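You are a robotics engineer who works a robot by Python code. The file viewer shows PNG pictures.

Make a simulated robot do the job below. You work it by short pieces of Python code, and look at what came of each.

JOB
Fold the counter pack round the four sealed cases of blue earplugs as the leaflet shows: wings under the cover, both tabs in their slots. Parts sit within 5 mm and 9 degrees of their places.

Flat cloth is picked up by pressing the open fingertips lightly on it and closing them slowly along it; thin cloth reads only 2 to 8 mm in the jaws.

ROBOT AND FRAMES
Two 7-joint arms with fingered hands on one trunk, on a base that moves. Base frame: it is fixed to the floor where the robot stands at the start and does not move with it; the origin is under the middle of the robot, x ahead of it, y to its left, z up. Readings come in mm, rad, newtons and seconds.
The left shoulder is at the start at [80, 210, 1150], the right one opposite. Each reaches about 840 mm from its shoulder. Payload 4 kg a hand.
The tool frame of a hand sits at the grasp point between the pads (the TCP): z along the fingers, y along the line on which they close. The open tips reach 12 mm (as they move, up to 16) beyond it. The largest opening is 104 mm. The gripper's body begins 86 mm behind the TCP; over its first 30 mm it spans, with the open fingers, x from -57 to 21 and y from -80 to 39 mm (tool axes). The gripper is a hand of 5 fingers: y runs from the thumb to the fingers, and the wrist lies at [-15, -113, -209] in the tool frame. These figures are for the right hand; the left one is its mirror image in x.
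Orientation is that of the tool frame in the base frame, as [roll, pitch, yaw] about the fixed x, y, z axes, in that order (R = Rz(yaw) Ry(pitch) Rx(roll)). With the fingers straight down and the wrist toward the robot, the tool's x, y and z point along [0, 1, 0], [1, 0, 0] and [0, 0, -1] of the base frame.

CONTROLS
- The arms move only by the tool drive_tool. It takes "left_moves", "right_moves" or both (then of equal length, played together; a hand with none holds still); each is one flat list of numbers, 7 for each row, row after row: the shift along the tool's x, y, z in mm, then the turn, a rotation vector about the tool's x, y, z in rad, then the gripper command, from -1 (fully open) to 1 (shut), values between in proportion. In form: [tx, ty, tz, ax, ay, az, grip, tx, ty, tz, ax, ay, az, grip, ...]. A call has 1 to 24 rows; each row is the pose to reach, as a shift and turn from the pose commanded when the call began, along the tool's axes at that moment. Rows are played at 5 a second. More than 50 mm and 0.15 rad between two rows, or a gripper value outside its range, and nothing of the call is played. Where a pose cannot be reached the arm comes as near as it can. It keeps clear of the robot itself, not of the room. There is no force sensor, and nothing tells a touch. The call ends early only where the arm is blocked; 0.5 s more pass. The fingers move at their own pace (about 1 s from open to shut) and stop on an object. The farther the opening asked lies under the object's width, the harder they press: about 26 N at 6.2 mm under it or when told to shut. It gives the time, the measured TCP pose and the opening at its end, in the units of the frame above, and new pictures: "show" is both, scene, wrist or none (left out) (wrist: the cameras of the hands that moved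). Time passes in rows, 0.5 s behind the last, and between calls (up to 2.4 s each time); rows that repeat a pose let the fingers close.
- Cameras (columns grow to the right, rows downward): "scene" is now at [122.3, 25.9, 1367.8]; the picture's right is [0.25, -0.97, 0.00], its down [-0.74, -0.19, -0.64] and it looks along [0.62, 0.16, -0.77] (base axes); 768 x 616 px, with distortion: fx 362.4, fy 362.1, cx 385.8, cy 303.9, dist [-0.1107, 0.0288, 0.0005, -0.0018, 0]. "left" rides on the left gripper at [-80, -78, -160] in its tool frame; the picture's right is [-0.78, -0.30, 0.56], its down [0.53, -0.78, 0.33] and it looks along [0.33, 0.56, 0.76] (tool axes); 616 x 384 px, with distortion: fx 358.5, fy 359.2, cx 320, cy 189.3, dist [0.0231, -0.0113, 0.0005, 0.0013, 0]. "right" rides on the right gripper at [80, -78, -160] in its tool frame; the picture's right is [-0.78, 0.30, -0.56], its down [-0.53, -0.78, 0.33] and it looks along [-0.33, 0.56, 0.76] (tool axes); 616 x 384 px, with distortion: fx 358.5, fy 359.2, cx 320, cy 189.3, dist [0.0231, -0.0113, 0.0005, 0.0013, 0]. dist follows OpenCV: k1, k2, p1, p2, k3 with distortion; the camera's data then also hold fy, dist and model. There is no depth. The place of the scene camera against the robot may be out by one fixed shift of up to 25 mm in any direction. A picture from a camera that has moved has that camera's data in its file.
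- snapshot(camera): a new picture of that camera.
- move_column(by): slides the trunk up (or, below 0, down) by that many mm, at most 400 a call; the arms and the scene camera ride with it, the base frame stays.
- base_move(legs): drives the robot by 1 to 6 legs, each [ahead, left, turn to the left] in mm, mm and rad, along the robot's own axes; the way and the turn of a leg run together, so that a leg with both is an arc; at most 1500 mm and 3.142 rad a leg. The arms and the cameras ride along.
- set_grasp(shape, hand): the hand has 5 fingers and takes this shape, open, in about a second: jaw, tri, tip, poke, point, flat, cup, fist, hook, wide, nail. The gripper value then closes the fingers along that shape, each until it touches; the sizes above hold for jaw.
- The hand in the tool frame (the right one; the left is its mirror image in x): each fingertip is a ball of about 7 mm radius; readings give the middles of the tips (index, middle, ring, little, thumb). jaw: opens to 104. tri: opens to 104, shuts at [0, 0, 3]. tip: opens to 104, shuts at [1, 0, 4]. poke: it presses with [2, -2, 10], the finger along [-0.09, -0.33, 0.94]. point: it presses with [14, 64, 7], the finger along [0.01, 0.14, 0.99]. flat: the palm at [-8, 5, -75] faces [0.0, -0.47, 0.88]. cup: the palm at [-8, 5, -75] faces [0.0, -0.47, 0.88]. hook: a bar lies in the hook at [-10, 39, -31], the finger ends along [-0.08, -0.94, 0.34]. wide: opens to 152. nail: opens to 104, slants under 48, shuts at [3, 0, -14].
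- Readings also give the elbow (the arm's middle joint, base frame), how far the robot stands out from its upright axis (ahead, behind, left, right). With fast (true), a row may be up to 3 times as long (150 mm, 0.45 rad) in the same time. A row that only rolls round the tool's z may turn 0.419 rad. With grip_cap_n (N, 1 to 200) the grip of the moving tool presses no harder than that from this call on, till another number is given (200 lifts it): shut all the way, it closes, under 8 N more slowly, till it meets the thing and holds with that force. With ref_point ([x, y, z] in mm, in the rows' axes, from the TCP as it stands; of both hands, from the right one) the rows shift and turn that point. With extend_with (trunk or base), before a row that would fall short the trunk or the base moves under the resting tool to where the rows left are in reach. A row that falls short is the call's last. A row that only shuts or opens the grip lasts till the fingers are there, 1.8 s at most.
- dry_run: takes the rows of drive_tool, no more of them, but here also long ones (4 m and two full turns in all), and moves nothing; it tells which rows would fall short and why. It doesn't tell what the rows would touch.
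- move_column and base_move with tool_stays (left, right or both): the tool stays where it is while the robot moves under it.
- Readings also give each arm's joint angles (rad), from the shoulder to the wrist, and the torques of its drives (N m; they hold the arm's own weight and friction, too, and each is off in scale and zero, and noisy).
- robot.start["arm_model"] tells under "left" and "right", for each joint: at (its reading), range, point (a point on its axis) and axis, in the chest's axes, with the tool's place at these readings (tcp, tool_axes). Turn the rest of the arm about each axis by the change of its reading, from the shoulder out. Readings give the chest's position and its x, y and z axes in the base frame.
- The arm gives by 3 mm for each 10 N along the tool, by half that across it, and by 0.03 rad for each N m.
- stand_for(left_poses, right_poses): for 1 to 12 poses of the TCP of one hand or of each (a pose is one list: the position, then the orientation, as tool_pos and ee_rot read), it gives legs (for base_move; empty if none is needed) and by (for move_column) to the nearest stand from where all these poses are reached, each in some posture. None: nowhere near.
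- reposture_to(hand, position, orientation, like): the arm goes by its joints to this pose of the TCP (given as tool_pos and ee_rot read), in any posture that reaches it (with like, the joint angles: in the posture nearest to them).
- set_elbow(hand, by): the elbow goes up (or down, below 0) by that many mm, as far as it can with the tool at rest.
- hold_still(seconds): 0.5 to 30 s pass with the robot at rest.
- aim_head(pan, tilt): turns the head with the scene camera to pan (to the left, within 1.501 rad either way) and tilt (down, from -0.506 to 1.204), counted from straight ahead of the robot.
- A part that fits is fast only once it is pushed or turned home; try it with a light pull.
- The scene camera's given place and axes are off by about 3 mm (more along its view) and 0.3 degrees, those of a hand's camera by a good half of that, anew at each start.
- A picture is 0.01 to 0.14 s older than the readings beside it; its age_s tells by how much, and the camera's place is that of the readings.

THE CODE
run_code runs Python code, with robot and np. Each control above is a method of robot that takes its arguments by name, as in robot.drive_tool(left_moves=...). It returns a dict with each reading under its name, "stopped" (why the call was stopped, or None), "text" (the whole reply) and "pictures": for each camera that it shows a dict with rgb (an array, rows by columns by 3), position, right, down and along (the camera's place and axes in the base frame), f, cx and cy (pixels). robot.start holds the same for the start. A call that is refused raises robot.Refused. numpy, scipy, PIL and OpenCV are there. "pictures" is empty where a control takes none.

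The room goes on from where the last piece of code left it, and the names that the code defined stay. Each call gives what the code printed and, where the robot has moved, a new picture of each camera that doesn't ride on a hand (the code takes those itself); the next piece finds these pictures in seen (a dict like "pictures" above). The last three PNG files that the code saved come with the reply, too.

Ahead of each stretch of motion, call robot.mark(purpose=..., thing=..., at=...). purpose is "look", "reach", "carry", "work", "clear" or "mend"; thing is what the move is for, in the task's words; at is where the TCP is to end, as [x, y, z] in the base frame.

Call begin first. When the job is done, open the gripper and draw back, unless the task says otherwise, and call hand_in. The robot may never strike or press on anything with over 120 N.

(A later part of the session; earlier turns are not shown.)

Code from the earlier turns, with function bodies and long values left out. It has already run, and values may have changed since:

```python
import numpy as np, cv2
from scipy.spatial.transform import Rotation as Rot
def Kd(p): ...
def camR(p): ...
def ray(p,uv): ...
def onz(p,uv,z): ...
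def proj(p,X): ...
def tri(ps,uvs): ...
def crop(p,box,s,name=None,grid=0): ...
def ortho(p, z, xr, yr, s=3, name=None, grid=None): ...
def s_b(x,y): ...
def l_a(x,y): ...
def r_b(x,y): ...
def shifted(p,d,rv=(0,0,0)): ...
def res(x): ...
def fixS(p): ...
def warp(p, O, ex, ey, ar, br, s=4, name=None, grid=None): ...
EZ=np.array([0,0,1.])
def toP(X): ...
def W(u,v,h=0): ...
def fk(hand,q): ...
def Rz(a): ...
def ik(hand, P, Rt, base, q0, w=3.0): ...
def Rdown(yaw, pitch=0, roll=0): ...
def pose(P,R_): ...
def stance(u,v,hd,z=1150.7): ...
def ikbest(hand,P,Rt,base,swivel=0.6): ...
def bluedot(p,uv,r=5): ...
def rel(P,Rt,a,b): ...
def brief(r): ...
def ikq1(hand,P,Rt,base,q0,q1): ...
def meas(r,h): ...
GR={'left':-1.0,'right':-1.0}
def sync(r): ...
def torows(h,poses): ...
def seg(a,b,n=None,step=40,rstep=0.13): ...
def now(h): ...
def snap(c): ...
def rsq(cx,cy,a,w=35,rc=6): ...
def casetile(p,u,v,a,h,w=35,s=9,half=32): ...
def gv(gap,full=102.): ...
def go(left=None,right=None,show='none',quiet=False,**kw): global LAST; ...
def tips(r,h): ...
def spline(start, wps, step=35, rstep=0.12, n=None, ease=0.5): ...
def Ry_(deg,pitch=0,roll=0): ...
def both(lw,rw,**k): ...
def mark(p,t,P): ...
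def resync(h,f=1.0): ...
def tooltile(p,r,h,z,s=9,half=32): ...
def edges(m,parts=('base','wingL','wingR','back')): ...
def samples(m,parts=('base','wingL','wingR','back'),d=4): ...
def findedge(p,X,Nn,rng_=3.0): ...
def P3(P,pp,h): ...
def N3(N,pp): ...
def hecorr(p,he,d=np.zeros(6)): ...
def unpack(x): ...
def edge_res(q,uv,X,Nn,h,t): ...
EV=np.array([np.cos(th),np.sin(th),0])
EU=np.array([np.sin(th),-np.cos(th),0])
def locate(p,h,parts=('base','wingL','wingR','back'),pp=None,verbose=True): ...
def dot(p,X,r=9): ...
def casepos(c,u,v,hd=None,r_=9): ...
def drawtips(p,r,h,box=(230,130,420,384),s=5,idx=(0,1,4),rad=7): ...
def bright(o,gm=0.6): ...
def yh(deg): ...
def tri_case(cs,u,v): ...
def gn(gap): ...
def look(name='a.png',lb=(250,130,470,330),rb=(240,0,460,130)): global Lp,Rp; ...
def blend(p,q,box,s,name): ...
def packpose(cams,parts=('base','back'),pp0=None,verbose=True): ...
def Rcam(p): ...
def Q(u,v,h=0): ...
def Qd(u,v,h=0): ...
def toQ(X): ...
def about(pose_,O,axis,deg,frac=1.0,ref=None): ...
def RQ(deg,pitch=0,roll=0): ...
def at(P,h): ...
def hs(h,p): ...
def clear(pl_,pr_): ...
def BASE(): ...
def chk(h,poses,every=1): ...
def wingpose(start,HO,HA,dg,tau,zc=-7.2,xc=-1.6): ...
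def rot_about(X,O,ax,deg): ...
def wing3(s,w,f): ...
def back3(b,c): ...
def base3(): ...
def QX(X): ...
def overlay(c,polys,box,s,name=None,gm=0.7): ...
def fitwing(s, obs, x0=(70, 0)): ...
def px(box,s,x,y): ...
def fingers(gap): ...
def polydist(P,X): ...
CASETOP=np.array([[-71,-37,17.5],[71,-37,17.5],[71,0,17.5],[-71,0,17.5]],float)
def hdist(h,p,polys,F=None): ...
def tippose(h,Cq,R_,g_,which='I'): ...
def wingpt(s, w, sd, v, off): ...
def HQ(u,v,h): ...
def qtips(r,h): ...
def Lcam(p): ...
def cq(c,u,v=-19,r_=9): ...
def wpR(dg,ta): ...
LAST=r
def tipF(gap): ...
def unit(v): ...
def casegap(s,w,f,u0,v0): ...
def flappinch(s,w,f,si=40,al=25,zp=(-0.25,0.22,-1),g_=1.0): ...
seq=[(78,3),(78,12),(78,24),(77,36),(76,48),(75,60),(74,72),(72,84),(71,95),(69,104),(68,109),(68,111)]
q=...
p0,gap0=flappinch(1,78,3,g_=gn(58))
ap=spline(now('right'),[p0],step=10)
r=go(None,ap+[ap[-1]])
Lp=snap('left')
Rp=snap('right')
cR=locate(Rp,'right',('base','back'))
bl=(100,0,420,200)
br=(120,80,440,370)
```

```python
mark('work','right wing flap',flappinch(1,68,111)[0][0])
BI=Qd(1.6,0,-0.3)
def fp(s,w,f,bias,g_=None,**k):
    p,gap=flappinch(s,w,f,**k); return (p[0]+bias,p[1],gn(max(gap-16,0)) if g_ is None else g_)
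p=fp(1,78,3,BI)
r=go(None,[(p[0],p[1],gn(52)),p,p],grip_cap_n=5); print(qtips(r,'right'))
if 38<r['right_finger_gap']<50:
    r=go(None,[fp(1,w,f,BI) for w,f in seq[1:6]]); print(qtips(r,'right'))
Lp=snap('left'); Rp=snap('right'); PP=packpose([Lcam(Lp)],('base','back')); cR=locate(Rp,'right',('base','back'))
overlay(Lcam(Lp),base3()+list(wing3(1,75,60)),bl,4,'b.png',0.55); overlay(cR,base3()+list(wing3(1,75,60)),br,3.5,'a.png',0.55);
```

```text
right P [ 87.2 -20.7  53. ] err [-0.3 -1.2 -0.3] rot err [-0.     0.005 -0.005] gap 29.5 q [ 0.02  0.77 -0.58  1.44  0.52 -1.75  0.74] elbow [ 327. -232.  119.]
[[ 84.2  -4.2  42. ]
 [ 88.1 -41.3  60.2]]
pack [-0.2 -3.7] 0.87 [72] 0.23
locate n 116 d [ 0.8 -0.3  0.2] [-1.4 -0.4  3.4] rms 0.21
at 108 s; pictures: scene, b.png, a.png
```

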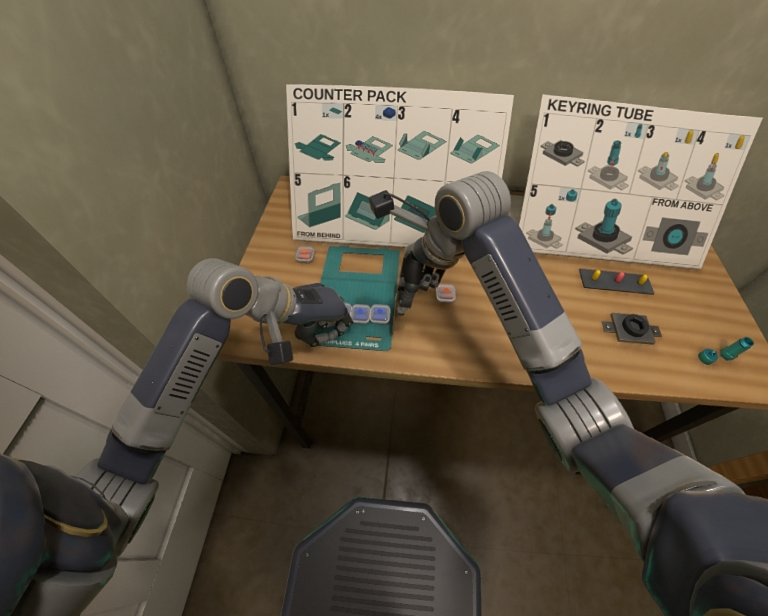

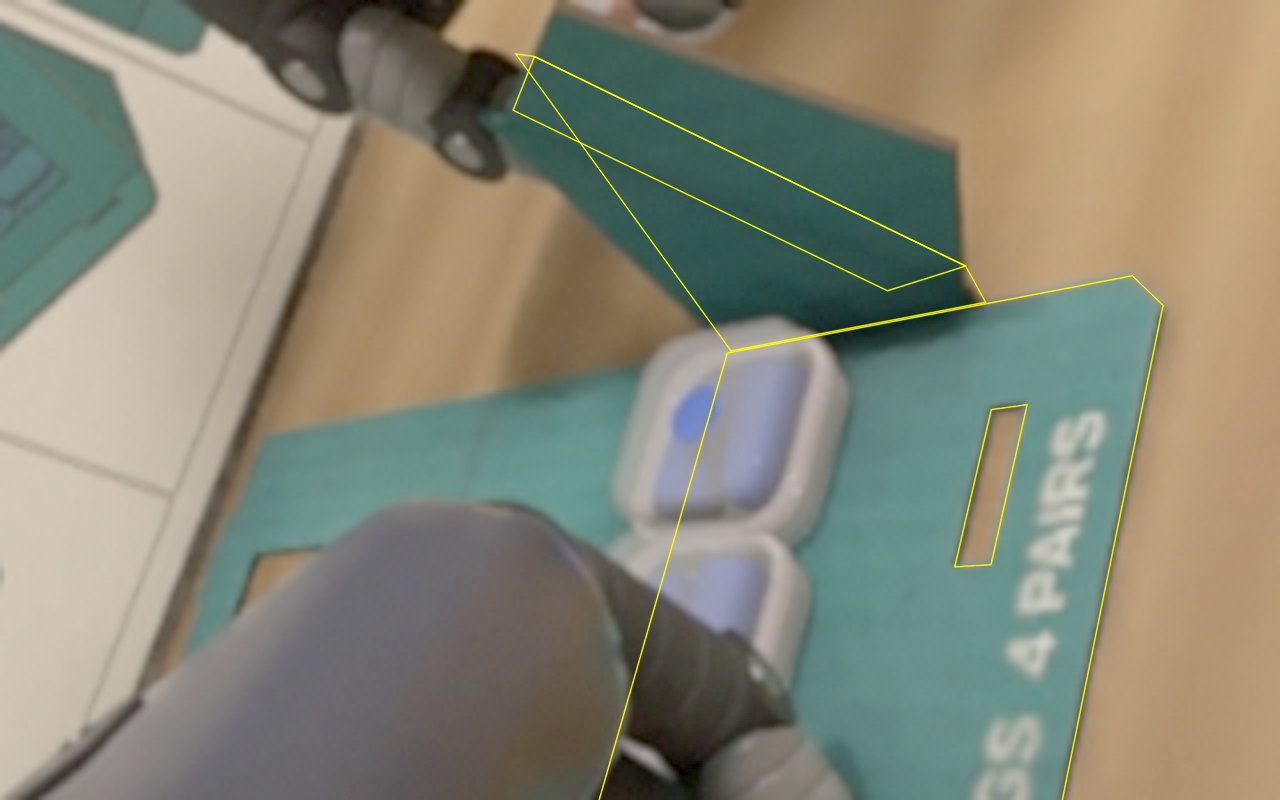

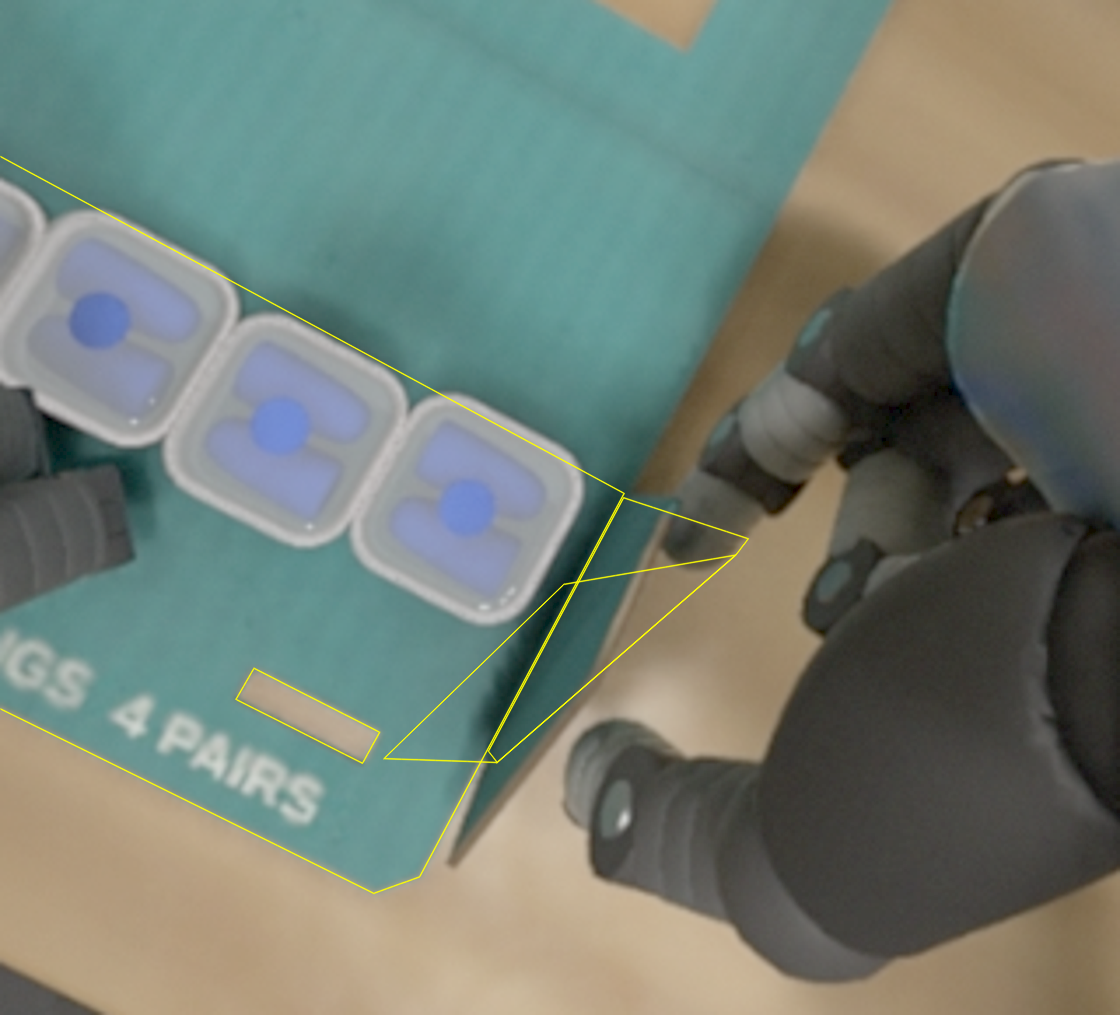

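```python
from scipy.optimize import brentq
def twopt(s,Ci,Ct,zp):
    y=unit(Ci-Ct); zp=np.array([s*zp[0],zp[1],zp[2]],float); z=unit(zp-y*(zp@y)); M=np.c_[np.cross(y,z),y,z]
    Rw=np.c_[Qd(1,0),Qd(0,1),EZ]@M
    return (QX((Ci+Ct)/2)[0]-Rw@np.array([0.3*s,0,3.0]),Rw,gn(np.linalg.norm(Ci-Ct)-13.5))
def anvil(s,w,f,dist=39,si=30,vi=-8,d=19,zp=(0,0.05,-1),offi=7.2,offt=9.3):
    Wg,F=wing3(s,w,f); Ci=wingpt(s,w,si,vi,-offi); ea=unit(F[3]-F[0]); nf=unit(np.cross(F[1]-F[0],F[3]-F[0]))*s; ed=unit((F[1]-F[0])-ea*((F[1]-F[0])@ea))
    Cf=lambda al:F[0]+ea*al+ed*d+nf*offt
    al=brentq(lambda a:np.linalg.norm(Cf(a)-Ci)-dist,17,70)
    return twopt(s,Ci,Cf(al),zp),al,Ci,Cf(al)
seq=[(78,3),(78,14),(77,26),(76,38),(75,50),(74,62),(73,74),(72,85),(70,95),(69,103),(68,108),(68,110)]
q=np.array(LAST['right_joint angles'])
for w,f in seq[::2]+seq[-1:]:
    p,al,Ci,Ct=anvil(1,w,f); q,e,pts=ik('right',p[0],p[1],BASE(),q,1.0); Wg,F=wing3(1,w,f); TF=tipF(25.5)
    print(w,f,'al',round(al),Ci.round(),Ct.round(),'wing',hdist('right',p,[Wg],TF),'flap',hdist('right',p,[F],TF),min(hdist('right',p,[CASETOP],TF).values()),clear(now('left'),p)[0],q[4:].round(2),round(e))
_,_,Ci0,Ct0=anvil(1,78,3)
w1=twopt(1,np.array([87,15,36.]),np.array([97,-38,60.]),(-0.2,0.2,-1))
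w2=twopt(1,Ci0+[-3,21,2],Ct0+[5,5,0],(-0.05,0.1,-1))
w3=twopt(1,Ci0+[-2.5,0,0.5],Ct0+[2.5,0,-0.5],(0,0.05,-1)); w3=(w3[0],w3[1],anvil(1,78,3)[0][2])
ap=spline(now('right'),[w1,w2,w3],step=9,ease=0.2)
for p in ap: print(round((1-p[2])*52),hdist('right',p,wing3(1,79,3),tipF((1-p[2])*52)),min(hdist('right',p,[CASETOP],tipF((1-p[2])*52)).values()))
```

```text
78 3 al 29 [73. -8. 31.] [ 93. -38.  47.] wing {'I': 0, 'T': 14, 'M': 10, 'R': 16, 'L': 32, 'B': 36} flap {'I': 11, 'T': 0, 'M': 9, 'R': 19, 'L': 35, 'B': 38} 6 65 [ 0.56 -1.76  0.23] 0
77 26 al 33 [74. -8. 31.] [ 85. -41.  47.] wing {'I': 0, 'T': 14, 'M': 8, 'R': 15, 'L': 30, 'B': 34} flap {'I': 11, 'T': 1, 'M': 7, 'R': 18, 'L': 33, 'B': 36} 6 67 [ 0.49 -1.8   0.48] 0
75 50 al 40 [75. -8. 31.] [ 77. -45.  44.] wing {'I': 0, 'T': 14, 'M': 6, 'R': 14, 'L': 29, 'B': 33} flap {'I': 11, 'T': 2, 'M': 5, 'R': 16, 'L': 31, 'B': 33} 6 61 [ 0.33 -1.8   0.76] 0
73 74 al 46 [76. -8. 31.] [ 69. -46.  38.] wing {'I': 0, 'T': 14, 'M': 6, 'R': 14, 'L': 31, 'B': 35} flap {'I': 11, 'T': 2, 'M': 6, 'R': 15, 'L': 31, 'B': 34} 7 45 [ 0.12 -1.81  1.03] 0
70 95 al 51 [78. -8. 31.] [ 65. -45.  32.] wing {'I': 0, 'T': 14, 'M': 9, 'R': 17, 'L': 34, 'B': 39} flap {'I': 4, 'T': 2, 'M': 9, 'R': 17, 'L': 34, 'B': 38} 7 24 [-0.09 -1.83  1.23] 0
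68 108 al 54 [79. -8. 31.] [ 63. -43.  27.] wing {'I': 0, 'T': 14, 'M': 12, 'R': 20, 'L': 36, 'B': 42} flap {'I': 0, 'T': 2, 'M': 11, 'R': 20, 'L': 36, 'B': 41} 5 7 [-0.21 -1.85  1.34] 0
68 110 al 54 [79. -8. 31.] [ 62. -43.  27.] wing {'I': 0, 'T': 14, 'M': 12, 'R': 20, 'L': 37, 'B': 42} flap {'I': -1, 'T': 2, 'M': 12, 'R': 20, 'L': 37, 'B': 42} 4 4 [-0.23 -1.85  1.36] 0
39 {'I': 4, 'T': 0, 'M': 23, 'R': 38, 'L': 54, 'B': 50} 21
46 {'I': 9, 'T': 4, 'M': 23, 'R': 38, 'L': 55, 'B': 50} 21
45 {'I': 8, 'T': 6, 'M': 21, 'R': 36, 'L': 53, 'B': 47} 19
45 {'I': 8, 'T': 6, 'M': 18, 'R': 32, 'L': 50, 'B': 45} 17
44 {'I': 9, 'T': 6, 'M': 15, 'R': 29, 'L': 46, 'B': 43} 15
43 {'I': 10, 'T': 6, 'M': 13, 'R': 27, 'L': 44, 'B': 42} 14
41 {'I': 9, 'T': 7, 'M': 12, 'R': 25, 'L': 42, 'B': 41} 12
34 {'I': 3, 'T': 6, 'M': 11, 'R': 21, 'L': 37, 'B': 39} 7
25 {'I': 2, 'T': 3, 'M': 9, 'R': 16, 'L': 32, 'B': 37} 7
at 108 s; pictures: none, as the robot has not moved
```

```python
def av(s,w,f): return anvil(s,w,f,dist=37,si=29,vi=-6,zp=(-0.13*f/110,0.05,-1),offi=7.2+1.0*f/110,offt=8.6)
q=np.array(LAST['right_joint angles'])
for w,f in seq[::3]+seq[-1:]:
    p,al,Ci,Ct=av(1,w,f); q,e,pts=ik('right',p[0],p[1],BASE(),q,1.0); Wg,F=wing3(1,w,f); TF=tipF(23.5)
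    print(w,f,'al',round(al),Ct.round(),'wing',hdist('right',p,[Wg],TF),'flap',hdist('right',p,[F],TF),min(hdist('right',p,[CASETOP],TF).values()),clear(now('left'),p)[0],q[4:].round(2),round(e))
p0,_,Ci0,Ct0=av(1,78,3)
w2=twopt(1,Ci0+[-3,19,2],Ct0+[5,3,0],(-0.05,0.1,-1)); w2b=twopt(1,Ci0+[-3,8,1],Ct0+[4,4,0],(0,0.05,-1))
w3=twopt(1,Ci0+[-2,0,0.5],Ct0+[2,0,-0.5],(0,0.05,-1)); w3=(w3[0],w3[1],p0[2])
BI=Qd(1.0,0.6,0)
ap=[(now('right')[0]+Qd(1,0),now('right')[1],w1[2])]; ap+=spline(ap[0],[w1,w2,w2b,w3],step=9,ease=0.2); ap=[(p[0]+BI,p[1],p[2]) for p in ap]
print([(round((1-p[2])*52),min(hdist('right',p,wing3(1,79,3),tipF((1-p[2])*52)).values())) for p in ap])
mark('mend','right wing flap',w3[0])
r=go(None,ap+[ap[-1]],grip_cap_n=10); print(qtips(r,'right'),Ci0.round(1),Ct0.round(1))
Lp=snap('left'); Rp=snap('right'); PP=packpose([Lcam(Lp)],('base','back')); cR=locate(Rp,'right',('base','back'))
overlay(Lcam(Lp),base3()+list(wing3(1,78,3)),bl,4,'b.png',0.55); overlay(cR,base3()+list(wing3(1,78,3)),br,3.5,'a.png',0.55);
```

```text
Traceback (most recent call last):
  File "code67", line 5, in <module>
    p,al,Ci,Ct=av(1,w,f); q,e,pts=ik('right',p[0],p[1],BASE(),q,1.0); Wg,F=wing3(1,w,f); TF=tipF(23.5)
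               ~~^^^^^^^
  File "code67", line 2, in av
    def av(s,w,f): return anvil(s,w,f,dist=37,si=29,vi=-6,zp=(-0.13*f/110,0.05,-1),offi=7.2+1.0*f/110,offt=8.6)
                          ~~~~~^^^^^^^^^^^^^^^^^^^^^^^^^^^^^^^^^^^^^^^^^^^^^^^^^^^^^^^^^^^^^^^^^^^^^^^^^^^^^^^^
  File "code66", line 10, in anvil
    al=brentq(lambda a:np.linalg.norm(Cf(a)-Ci)-dist,17,70)
ValueError: f(a) and f(b) must have different signs
at 108 s; pictures: none, as the robot has not moved
```

```python
def av(s,w,f): return anvil(s,w,f,dist=40 if f<55 else 35,si=29,vi=-6,zp=(-0.13*f/110,0.05,-1),offi=7.2+1.0*f/110,offt=8.6)
q=np.array(LAST['right_joint angles'])
for w,f in seq[::3]+seq[4:6]+seq[-1:]:
    p,al,Ci,Ct=av(1,w,f); q,e,pts=ik('right',p[0],p[1],BASE(),q,1.0); Wg,F=wing3(1,w,f); TF=tipF((1-p[2])*52)
    print(w,f,'al',round(al),Ct.round(),'wing',hdist('right',p,[Wg],TF),'flap',hdist('right',p,[F],TF),min(hdist('right',p,[CASETOP],TF).values()),clear(now('left'),p)[0],q[4:].round(2),round(e))
p0,_,Ci0,Ct0=av(1,78,3)
w2=twopt(1,Ci0+[-3,19,2],Ct0+[5,3,0],(-0.05,0.1,-1)); w2b=twopt(1,Ci0+[-3,8,1],Ct0+[4,4,0],(0,0.05,-1))
w3=twopt(1,Ci0+[-2,0,0.5],Ct0+[2,0,-0.5],(0,0.05,-1)); w3=(w3[0],w3[1],p0[2])
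BI=Qd(1.0,0.6,0)
ap=[(now('right')[0]+Qd(1,0),now('right')[1],w1[2])]; ap+=spline(ap[0],[w1,w2,w2b,w3],step=9,ease=0.2); ap=[(p[0]+BI,p[1],p[2]) for p in ap]
cl=[(round((1-p[2])*52),min(hdist('right',p,wing3(1,79,3),tipF((1-p[2])*52)).values())) for p in ap]; print(cl)
if min(c_[1] for c_ in cl[2:])>=-1:
    mark('mend','right wing flap',w3[0])
    r=go(None,ap+[ap[-1]],grip_cap_n=10); print(qtips(r,'right'),Ci0.round(1),Ct0.round(1))
    Lp=snap('left'); Rp=snap('right'); PP=packpose([Lcam(Lp)],('base','back')); cR=locate(Rp,'right',('base','back'))
    overlay(Lcam(Lp),base3()+list(wing3(1,78,3)),bl,4,'b.png',0.55); overlay(cR,base3()+list(wing3(1,78,3)),br,3.5,'a.png',0.55);
```

```text
Traceback (most recent call last):
  File "code68", line 5, in <module>
    p,al,Ci,Ct=av(1,w,f); q,e,pts=ik('right',p[0],p[1],BASE(),q,1.0); Wg,F=wing3(1,w,f); TF=tipF((1-p[2])*52)
               ~~^^^^^^^
  File "code68", line 2, in av
    def av(s,w,f): return anvil(s,w,f,dist=40 if f<55 else 35,si=29,vi=-6,zp=(-0.13*f/110,0.05,-1),offi=7.2+1.0*f/110,offt=8.6)
                          ~~~~~^^^^^^^^^^^^^^^^^^^^^^^^^^^^^^^^^^^^^^^^^^^^^^^^^^^^^^^^^^^^^^^^^^^^^^^^^^^^^^^^^^^^^^^^^^^^^^^^
  File "code66", line 10, in anvil
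    al=brentq(lambda a:np.linalg.norm(Cf(a)-Ci)-dist,17,70)
ValueError: f(a) and f(b) must have different signs
at 108 s; pictures: none, as the robot has not moved
```

```python
def av(s,w,f): return anvil(s,w,f,dist=40 if f<80 else 35,si=29,vi=-6,zp=(-0.13*f/110,0.05,-1),offi=7.2+1.0*f/110,offt=8.6)
q=np.array(LAST['right_joint angles'])
for w,f in seq:
    p,al,Ci,Ct=av(1,w,f); q,e,pts=ik('right',p[0],p[1],BASE(),q,1.0); Wg,F=wing3(1,w,f); TF=tipF((1-p[2])*52)
    print(w,f,'al',round(al),Ct.round(),'wing',list(hdist('right',p,[Wg],TF).values()),'flap',list(hdist('right',p,[F],TF).values()),min(hdist('right',p,[CASETOP],TF).values()),clear(now('left'),p)[0],q[4:].round(2),round(e))
p0,_,Ci0,Ct0=av(1,78,3)
w2=twopt(1,Ci0+[-3,19,2],Ct0+[5,3,0],(-0.05,0.1,-1)); w2b=twopt(1,Ci0+[-3,8,1],Ct0+[4,4,0],(0,0.05,-1))
w3=twopt(1,Ci0+[-2,0,0.5],Ct0+[2,0,-0.5],(0,0.05,-1)); w3=(w3[0],w3[1],p0[2])
BI=Qd(1.0,0.6,0)
ap=[(now('right')[0]+Qd(1,0),now('right')[1],w1[2])]; ap+=spline(ap[0],[w1,w2,w2b,w3],step=9,ease=0.2); ap=[(p[0]+BI,p[1],p[2]) for p in ap]
cl=[(round((1-p[2])*52),min(hdist('right',p,wing3(1,79,3),tipF((1-p[2])*52)).values())) for p in ap]; print(cl)
if min(c_[1] for c_ in cl[2:])>=-1:
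    mark('mend','right wing flap',w3[0])
    r=go(None,ap+[ap[-1]],grip_cap_n=10); print(qtips(r,'right'),Ci0.round(1),Ct0.round(1))
    Lp=snap('left'); Rp=snap('right'); PP=packpose([Lcam(Lp)],('base','back')); cR=locate(Rp,'right',('base','back'))
    overlay(Lcam(Lp),base3()+list(wing3(1,78,3)),bl,4,'b.png',0.55); overlay(cR,base3()+list(wing3(1,78,3)),br,3.5,'a.png',0.55);
```

```text
Traceback (most recent call last):
  File "code69", line 5, in <module>
    p,al,Ci,Ct=av(1,w,f); q,e,pts=ik('right',p[0],p[1],BASE(),q,1.0); Wg,F=wing3(1,w,f); TF=tipF((1-p[2])*52)
               ~~^^^^^^^
  File "code69", line 2, in av
    def av(s,w,f): return anvil(s,w,f,dist=40 if f<80 else 35,si=29,vi=-6,zp=(-0.13*f/110,0.05,-1),offi=7.2+1.0*f/110,offt=8.6)
                          ~~~~~^^^^^^^^^^^^^^^^^^^^^^^^^^^^^^^^^^^^^^^^^^^^^^^^^^^^^^^^^^^^^^^^^^^^^^^^^^^^^^^^^^^^^^^^^^^^^^^^
  File "code66", line 10, in anvil
    al=brentq(lambda a:np.linalg.norm(Cf(a)-Ci)-dist,17,70)
ValueError: f(a) and f(b) must have different signs
at 108 s; pictures: none, as the robot has not moved
```

```python
def av(s,w,f): return anvil(s,w,f,dist=41.5 if f<55 else (38 if f<90 else 34),si=29,vi=-6,zp=(-0.13*f/110,0.05,-1),offi=7.2+1.0*f/110,offt=8.6)
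q=np.array(LAST['right_joint angles'])
for w,f in seq:
    p,al,Ci,Ct=av(1,w,f); q,e,pts=ik('right',p[0],p[1],BASE(),q,1.0); Wg,F=wing3(1,w,f); TF=tipF((1-p[2])*52)
    print(w,f,'al',round(al),Ct.round(),'wing',list(hdist('right',p,[Wg],TF).values()),'flap',list(hdist('right',p,[F],TF).values()),min(hdist('right',p,[CASETOP],TF).values()),clear(now('left'),p)[0],q[4:].round(2),round(e))
p0,_,Ci0,Ct0=av(1,78,3)
w2=twopt(1,Ci0+[-3,19,2],Ct0+[5,3,0],(-0.05,0.1,-1)); w2b=twopt(1,Ci0+[-3,8,1],Ct0+[4,4,0],(0,0.05,-1))
w3=twopt(1,Ci0+[-2,0,0.5],Ct0+[2,0,-0.5],(0,0.05,-1)); w3=(w3[0],w3[1],p0[2])
BI=Qd(1.0,0.6,0)
ap=[(now('right')[0]+Qd(1,0),now('right')[1],w1[2])]; ap+=spline(ap[0],[w1,w2,w2b,w3],step=9,ease=0.2); ap=[(p[0]+BI,p[1],p[2]) for p in ap]
cl=[(round((1-p[2])*52),min(hdist('right',p,wing3(1,79,3),tipF((1-p[2])*52)).values())) for p in ap]; print(cl)
if min(c_[1] for c_ in cl[2:])>=-1:
    mark('mend','right wing flap',w3[0])
    r=go(None,ap+[ap[-1]],grip_cap_n=10); print(qtips(r,'right'),Ci0.round(1),Ct0.round(1))
    Lp=snap('left'); Rp=snap('right'); PP=packpose([Lcam(Lp)],('base','back')); cR=locate(Rp,'right',('base','back'))
    overlay(Lcam(Lp),base3()+list(wing3(1,78,3)),bl,4,'b.png',0.55); overlay(cR,base3()+list(wing3(1,78,3)),br,3.5,'a.png',0.55);
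```

```text
78 3 al 33 [ 92. -40.  45.] wing [0, 13, 8, 15, 31, 34] flap [13, 0, 7, 18, 34, 36] 5 69 [ 0.51 -1.74  0.32] 0
78 14 al 33 [ 88. -41.  46.] wing [0, 13, 7, 15, 31, 34] flap [13, 1, 7, 18, 34, 36] 5 70 [ 0.5  -1.76  0.41] 0
77 26 al 35 [ 84. -43.  46.] wing [1, 13, 6, 15, 30, 33] flap [13, 1, 5, 17, 33, 35] 5 72 [ 0.46 -1.77  0.53] 0
76 38 al 38 [ 80. -44.  44.] wing [1, 13, 6, 14, 29, 33] flap [13, 1, 4, 16, 32, 33] 5 69 [ 0.4  -1.77  0.66] 0
75 50 al 41 [ 76. -46.  42.] wing [1, 13, 5, 13, 29, 32] flap [13, 1, 5, 15, 31, 32] 5 65 [ 0.32 -1.76  0.78] 0
74 62 al 37 [ 74. -41.  44.] wing [1, 13, 5, 13, 29, 32] flap [13, 1, 6, 15, 31, 34] 6 63 [ 0.37 -1.8   0.84] 0
73 74 al 42 [ 70. -42.  40.] wing [1, 13, 4, 14, 29, 32] flap [13, 1, 5, 15, 30, 33] 6 56 [ 0.23 -1.77  0.98] 0
72 85 al 45 [ 67. -42.  36.] wing [1, 13, 5, 14, 30, 33] flap [10, 1, 6, 15, 31, 34] 6 51 [ 0.1  -1.75  1.1 ] 0
70 95 al 42 [ 67. -38.  37.] wing [1, 13, 4, 14, 30, 33] flap [9, 1, 6, 15, 31, 34] 6 49 [ 0.12 -1.78  1.15] 0
69 103 al 45 [ 65. -38.  34.] wing [1, 13, 5, 15, 31, 34] flap [6, 1, 7, 15, 31, 35] 6 44 [-0.   -1.76  1.23] 0
68 108 al 46 [ 65. -37.  32.] wing [1, 13, 6, 15, 32, 36] flap [4, 1, 7, 16, 32, 36] 7 42 [-0.07 -1.76  1.27] 0
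68 110 al 47 [ 64. -37.  31.] wing [1, 13, 6, 16, 32, 36] flap [3, 1, 8, 16, 32, 36] 6 41 [-0.1  -1.76  1.29] 0
[(46, 2), (46, 3), (46, 5), (46, 7), (45, 7), (45, 7), (45, 7), (43, 7), (34, 2), (28, 1)]
right P [ 83.3 -22.4  39.8] err [ 0.1  1.4 -0.6] rot err [-0.    -0.001 -0.002] gap 25.3 q [ 0.    0.85 -0.8   1.4   0.52 -1.7   0.23] elbow [ 327. -215.  140.]
[[ 73.3  -4.6  29.2]
 [ 95.8 -37.9  44.2]] [73.3 -6.  29.9] [ 91.7 -39.9  45.2]
pack [-0.2 -3.7] 0.89 [75] 0.25
locate n 101 d [-0.1 -0.7 -0.4] [-0.1 -0.4  0.7] rms 0.21
at 111 s; pictures: scene, b.png, a.png
```

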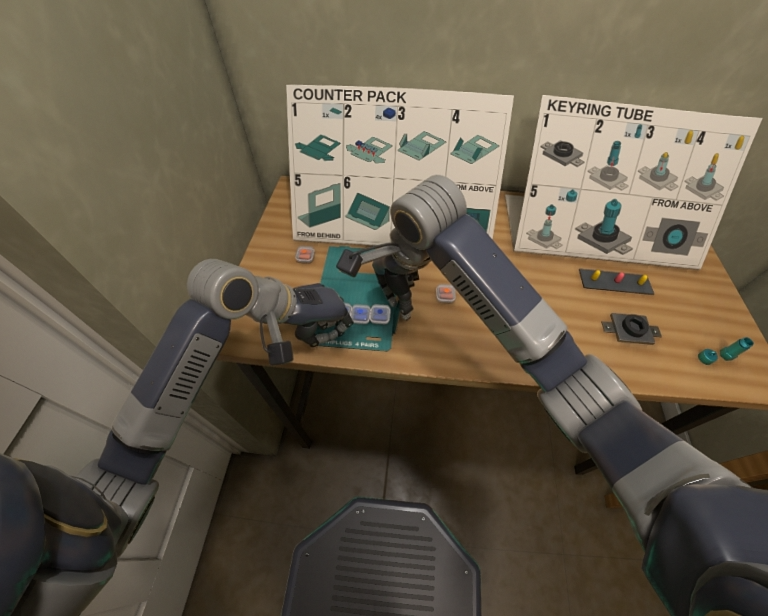

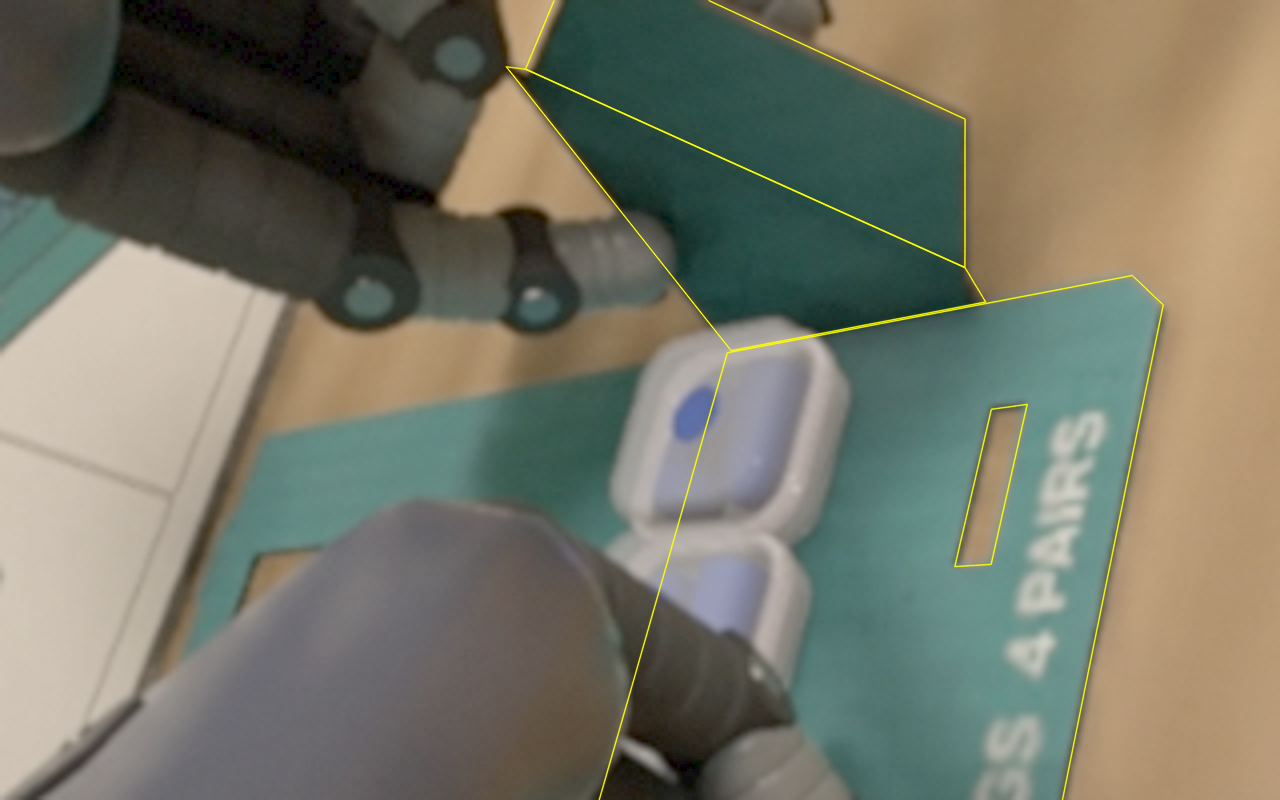

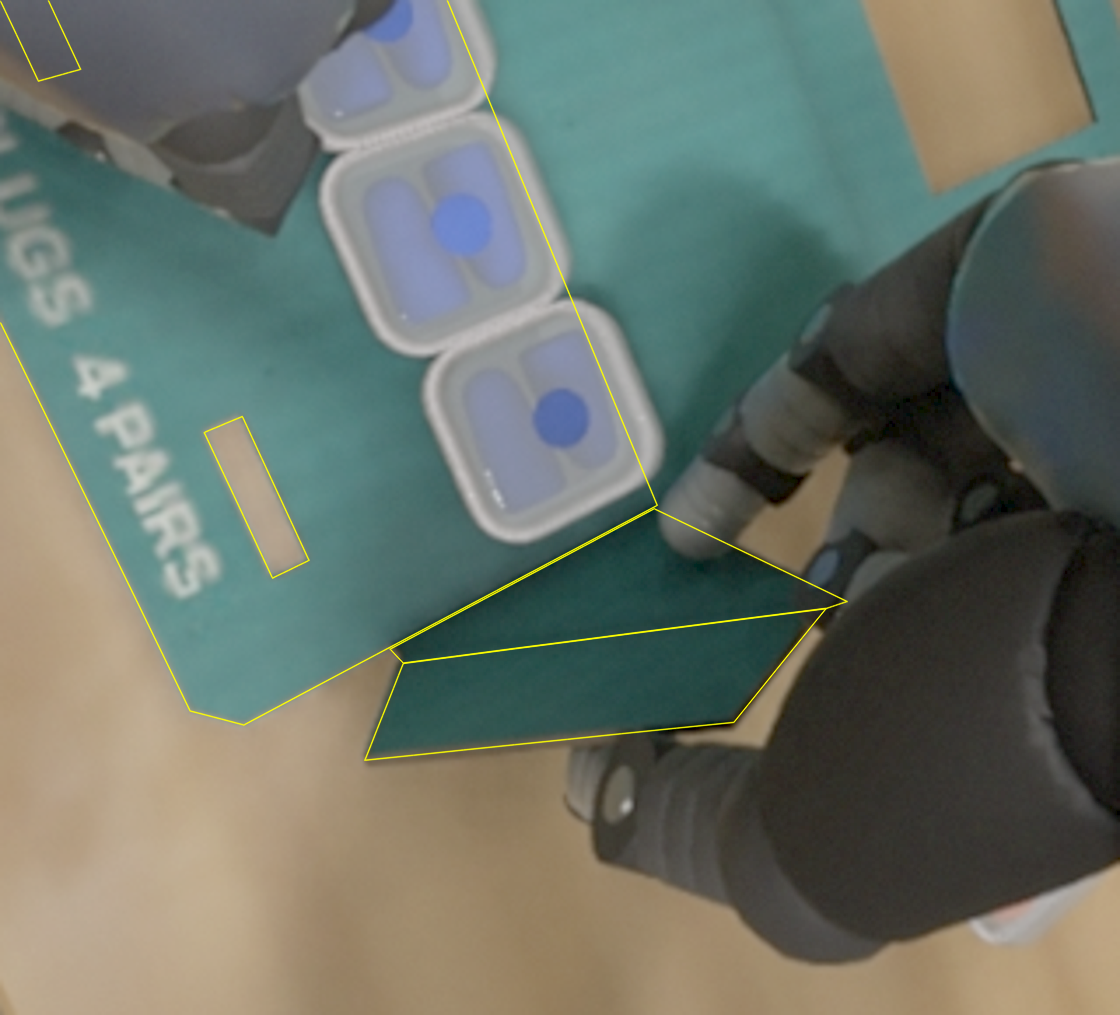

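```python
BI=Qd(0.4,-0.8,0.6)
def avb(s,w,f): p=av(s,w,f)[0]; return (p[0]+BI,p[1],p[2])
mark('work','right wing flap',avb(1,68,110)[0])
r=go(None,[avb(1,w,f) for w,f in seq[:9]]); print(qtips(r,'right'),av(1,70,95)[2].round(1),av(1,70,95)[3].round(1))
Lp=snap('left'); Rp=snap('right'); PP=packpose([Lcam(Lp)],('base','back')); cR=locate(Rp,'right',('base','back'))
overlay(Lcam(Lp),base3()+list(wing3(1,70,95)),bl,4,'b.png',0.55); overlay(cR,base3()+list(wing3(1,70,95)),br,3.5,'a.png',0.55);
```

```text
Traceback (most recent call last):
  File "code71", line 5, in <module>
    r=go(None,[avb(1,w,f) for w,f in seq[:9]]); print(qtips(r,'right'),av(1,70,95)[2].round(1),av(1,70,95)[3].round(1))
  File "code20", line 11, in go
    r=robot.drive_tool(show=show if i+24>=n else 'none',**a,**kw); LAST=r
Refused: row 7 steps farther than a row can; nothing moved
at 111 s; pictures: scene
```

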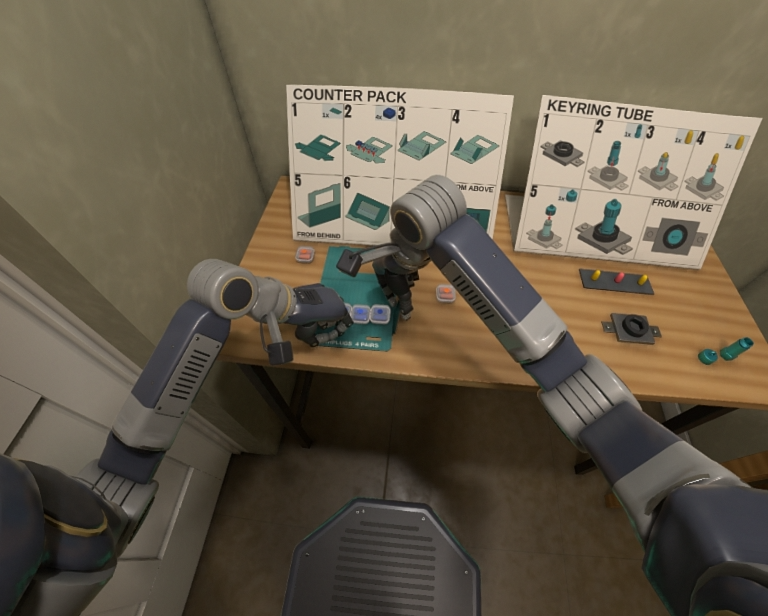

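```python
def av(s,w,f):
    dist=float(np.interp(f,[30,108],[41.5,34])); p,al,Ci,Ct=anvil(s,w,f,dist=dist,si=29,vi=-6,zp=(-0.13*f/110,0.05,-1),offi=7.2+1.0*f/110,offt=8.6)
    return (p[0],p[1],gn((41.5 if f<45 else (37.8 if f<85 else 34))-14)),al,Ci,Ct
def fine(h,poses,rs=0.14,ds=45):
    out=[]; a=now(h)
    for p in poses:
        s_=seg(a,p,step=ds,rstep=rs); out+=[(x[0],x[1],p[2]) for x in s_]; a=p
    return out
pl_=fine('right',[avb(1,w,f) for w,f in seq[:9]]); print(len(pl_))
r=go(None,pl_); print(qtips(r,'right'),av(1,70,95)[2].round(1),av(1,70,95)[3].round(1))
Lp=snap('left'); Rp=snap('right'); PP=packpose([Lcam(Lp)],('base','back')); cR=locate(Rp,'right',('base','back'))
overlay(Lcam(Lp),base3()+list(wing3(1,70,95)),bl,4,'b.png',0.55); overlay(cR,base3()+list(wing3(1,70,95)),br,3.5,'a.png',0.55);
```

```text
9
right P [ 72.6 -25.7  37.2] err [-0.2  0.1  0.8] rot err [0.001 0.008 0.003] gap 14.6 q [-0.08  0.68 -0.77  1.58  0.08 -1.76  1.17] elbow [ 313. -251.  108.]
[[ 74.8 -13.6  33.3]
 [ 69.2 -34.5  37.3]] [76.6 -6.  30. ] [ 66.4 -39.2  35.7]
pack [ 0.6 -3.9] 0.26 [79] 0.2
locate n 132 d [0.1 1.4 0.1] [ 0.2 -0.9  1.4] rms 0.24
at 115 s; pictures: scene, b.png, a.png
```

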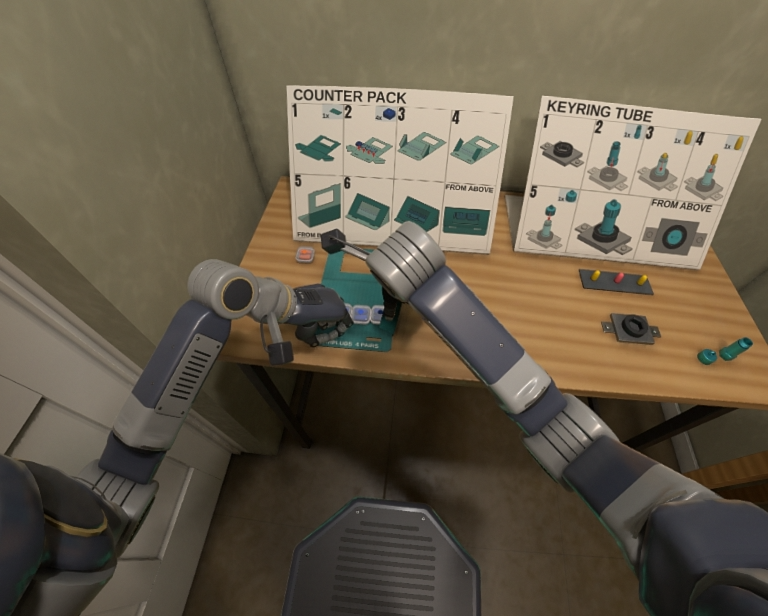

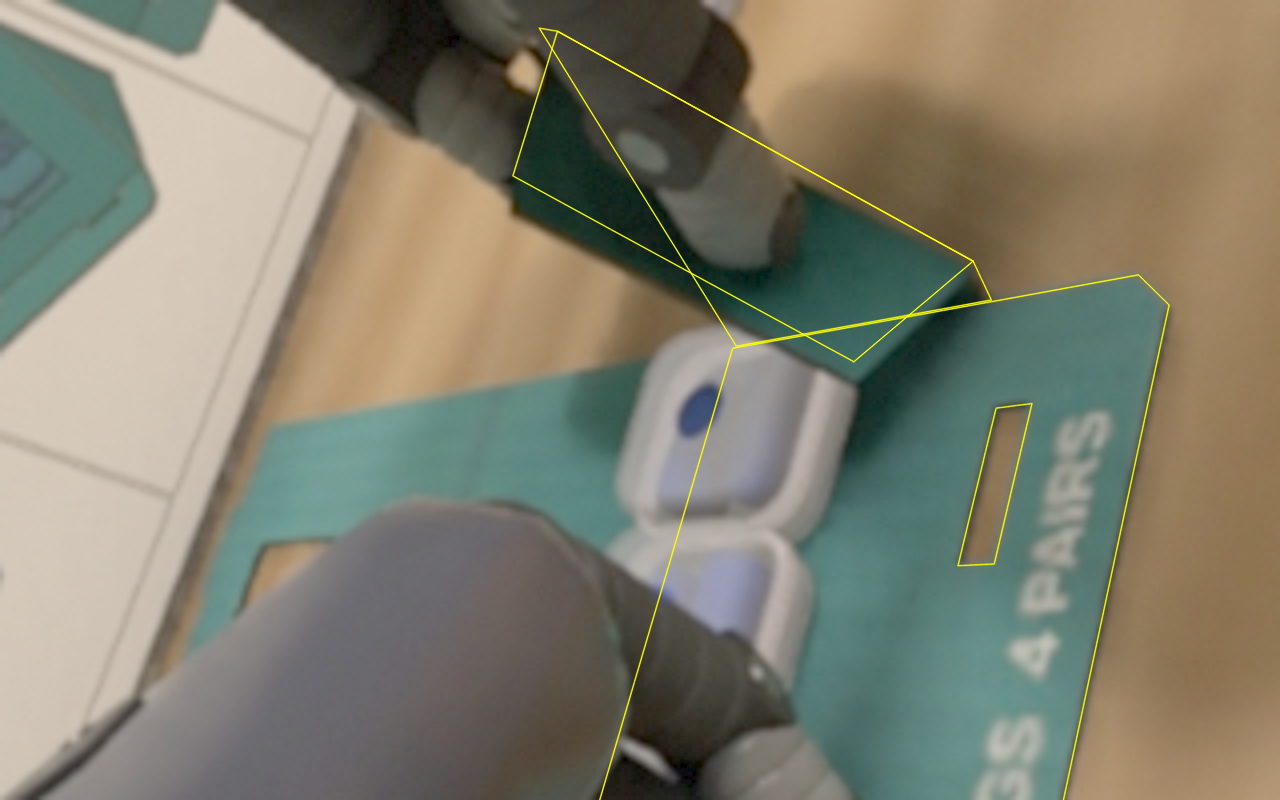

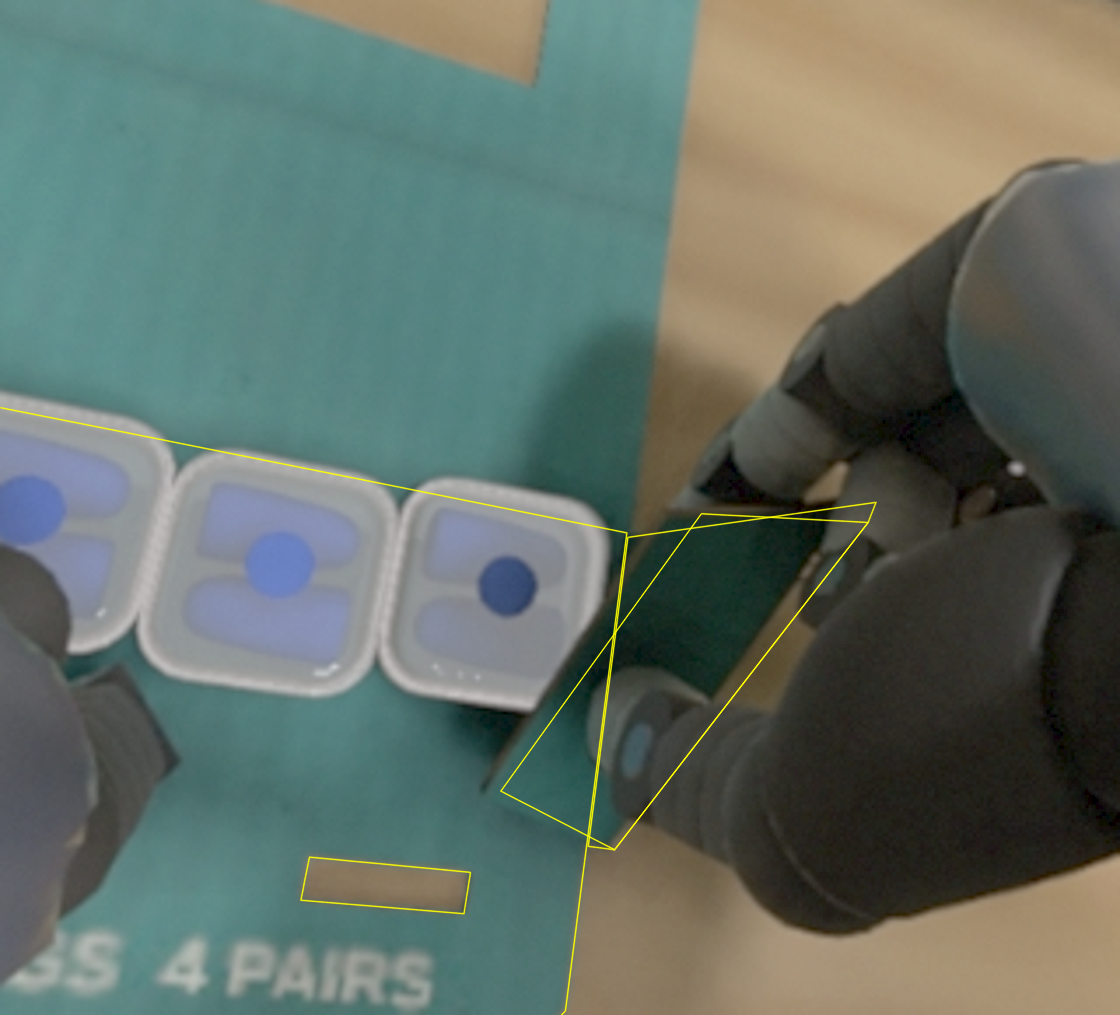

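```python
print(r['right_fingertips'])
wf,res_=fitwing(1,[(Lcam(Lp),'F',1,px(bl,4,512,208)),(Lcam(Lp),'F',2,px(bl,4,856,384)),(cR,'F',2,px(br,3.5,486,790)),(cR,'F',(1,2),px(br,3.5,640,555)),(cR,'F',(0,3),px(br,3.5,770,615))],(75,95)); print(wf,res_)
Wg,F=wing3(1,*wf); T=qtips(r,'right'); print('to flap',polydist(T,F).round(1),'to wing',polydist(T,Wg).round(1))
ea=unit(F[3]-F[0]); ed=unit((F[1]-F[0])-ea*((F[1]-F[0])@ea)); print('al',((T-F[0])@ea).round(1),'d',((T-F[0])@ed).round(1))
print([casegap(1,w,f,49.2,-15.7) for w,f in ((76,97),(72,105),(68,111))])
```

```text
[[0.3, 10.3, 2.3], [-7.9, -3.3, -56.0], [-24.9, -5.8, -62.7], [-36.5, -7.4, -69.5], [-0.5, -11.7, 1.8]]
[75.1 95.1] [-1.1  0.3  0.6 -1.3  0.3 -0.3 -0.9  1. ]
to flap [10.1  6.9] to wing [ 8.7 15.9]
al [24.3 37.4] d [ 9.6 14.4]
[(np.float64(9.0), np.float64(15.9)), (np.float64(6.3), np.float64(14.8)), (np.float64(4.5), np.float64(14.2))]
at 115 s; pictures: none, as the robot has not moved
```

```python
def carry_pts(s,wf0,wf1,Ci,Ct):
    W0,F0=wing3(s,*wf0); W1,F1=wing3(s,*wf1)
    def fr(X,i,j,k): a=unit(X[j]-X[i]); n=unit(np.cross(a,X[k]-X[i])); return X[i],np.c_[a,np.cross(n,a),n]
    o0,M0=fr(W0,0,1,4); o1,M1=fr(W1,0,1,4); ci=o1+M1@M0.T@(Ci-o0)
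    o0,M0=fr(F0,0,3,1); o1,M1=fr(F1,0,3,1); ct=o1+M1@M0.T@(Ct-o0); return ci,ct
def shiftpose(p,Ci0,Ct0,Ci1,Ct1):
    a=unit(QX(Ci0)[0]-QX(Ct0)[0]); b=unit(QX(Ci1)[0]-QX(Ct1)[0]); ax=np.cross(a,b); M=Rot.from_rotvec(unit(ax)*np.arcsin(np.linalg.norm(ax))).as_matrix() if np.linalg.norm(ax)>1e-6 else np.eye(3)
    m0=QX((Ci0+Ct0)/2)[0]; m1=QX((Ci1+Ct1)/2)[0]; return (m1+M@(p[0]-m0),M@p[1],p[2])
pl_=[]
for wf1 in ((73,101),(71,106),(70,110),(70,111)):
    ci,ct=carry_pts(1,wf,wf1,T[0],T[1]); pl_.append(shiftpose(now('right'),T[0],T[1],ci,ct)); print(ci.round(1),ct.round(1),np.linalg.norm(ci-ct).round(1),clear(now('left'),pl_[-1])[0])
r=go(None,fine('right',pl_)); print(qtips(r,'right'))
Lp=snap('left'); Rp=snap('right'); PP=packpose([Lcam(Lp)],('base','back')); cR=locate(Rp,'right',('base','back'))
overlay(Lcam(Lp),base3()+list(wing3(1,70,111)),bl,4,'b.png',0.55); overlay(cR,base3()+list(wing3(1,70,111)),br,3.5,'a.png',0.55);
```

```text
[ 75.4 -12.6  33.3] [ 69.4 -32.4  36.6] 21.0 47
[ 76.6 -12.6  33.2] [ 70.1 -31.4  35.9] 20.1 45
[ 77.2 -12.6  33.2] [ 70.3 -30.7  35.3] 19.4 43
[ 77.2 -12.6  33.2] [ 70.2 -30.5  35.1] 19.3 43
right P [ 74.3 -24.7  36.5] err [-0.7 -0.3  1.2] rot err [ 0.006  0.01  -0.006] gap 17.2 q [-0.12  0.66 -0.8   1.58 -0.04 -1.79  1.29] elbow [ 305. -255.  102.]
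[[ 78.1  -7.8  31.6]
 [ 67.1 -35.3  35.2]]
pack [ 0.4 -3.9] 0.25 [63] 0.21
locate n 114 d [ 0.6 -0.  -0.2] [ 0.4 -0.9  0.5] rms 0.2
at 116 s; pictures: scene, b.png, a.png
```

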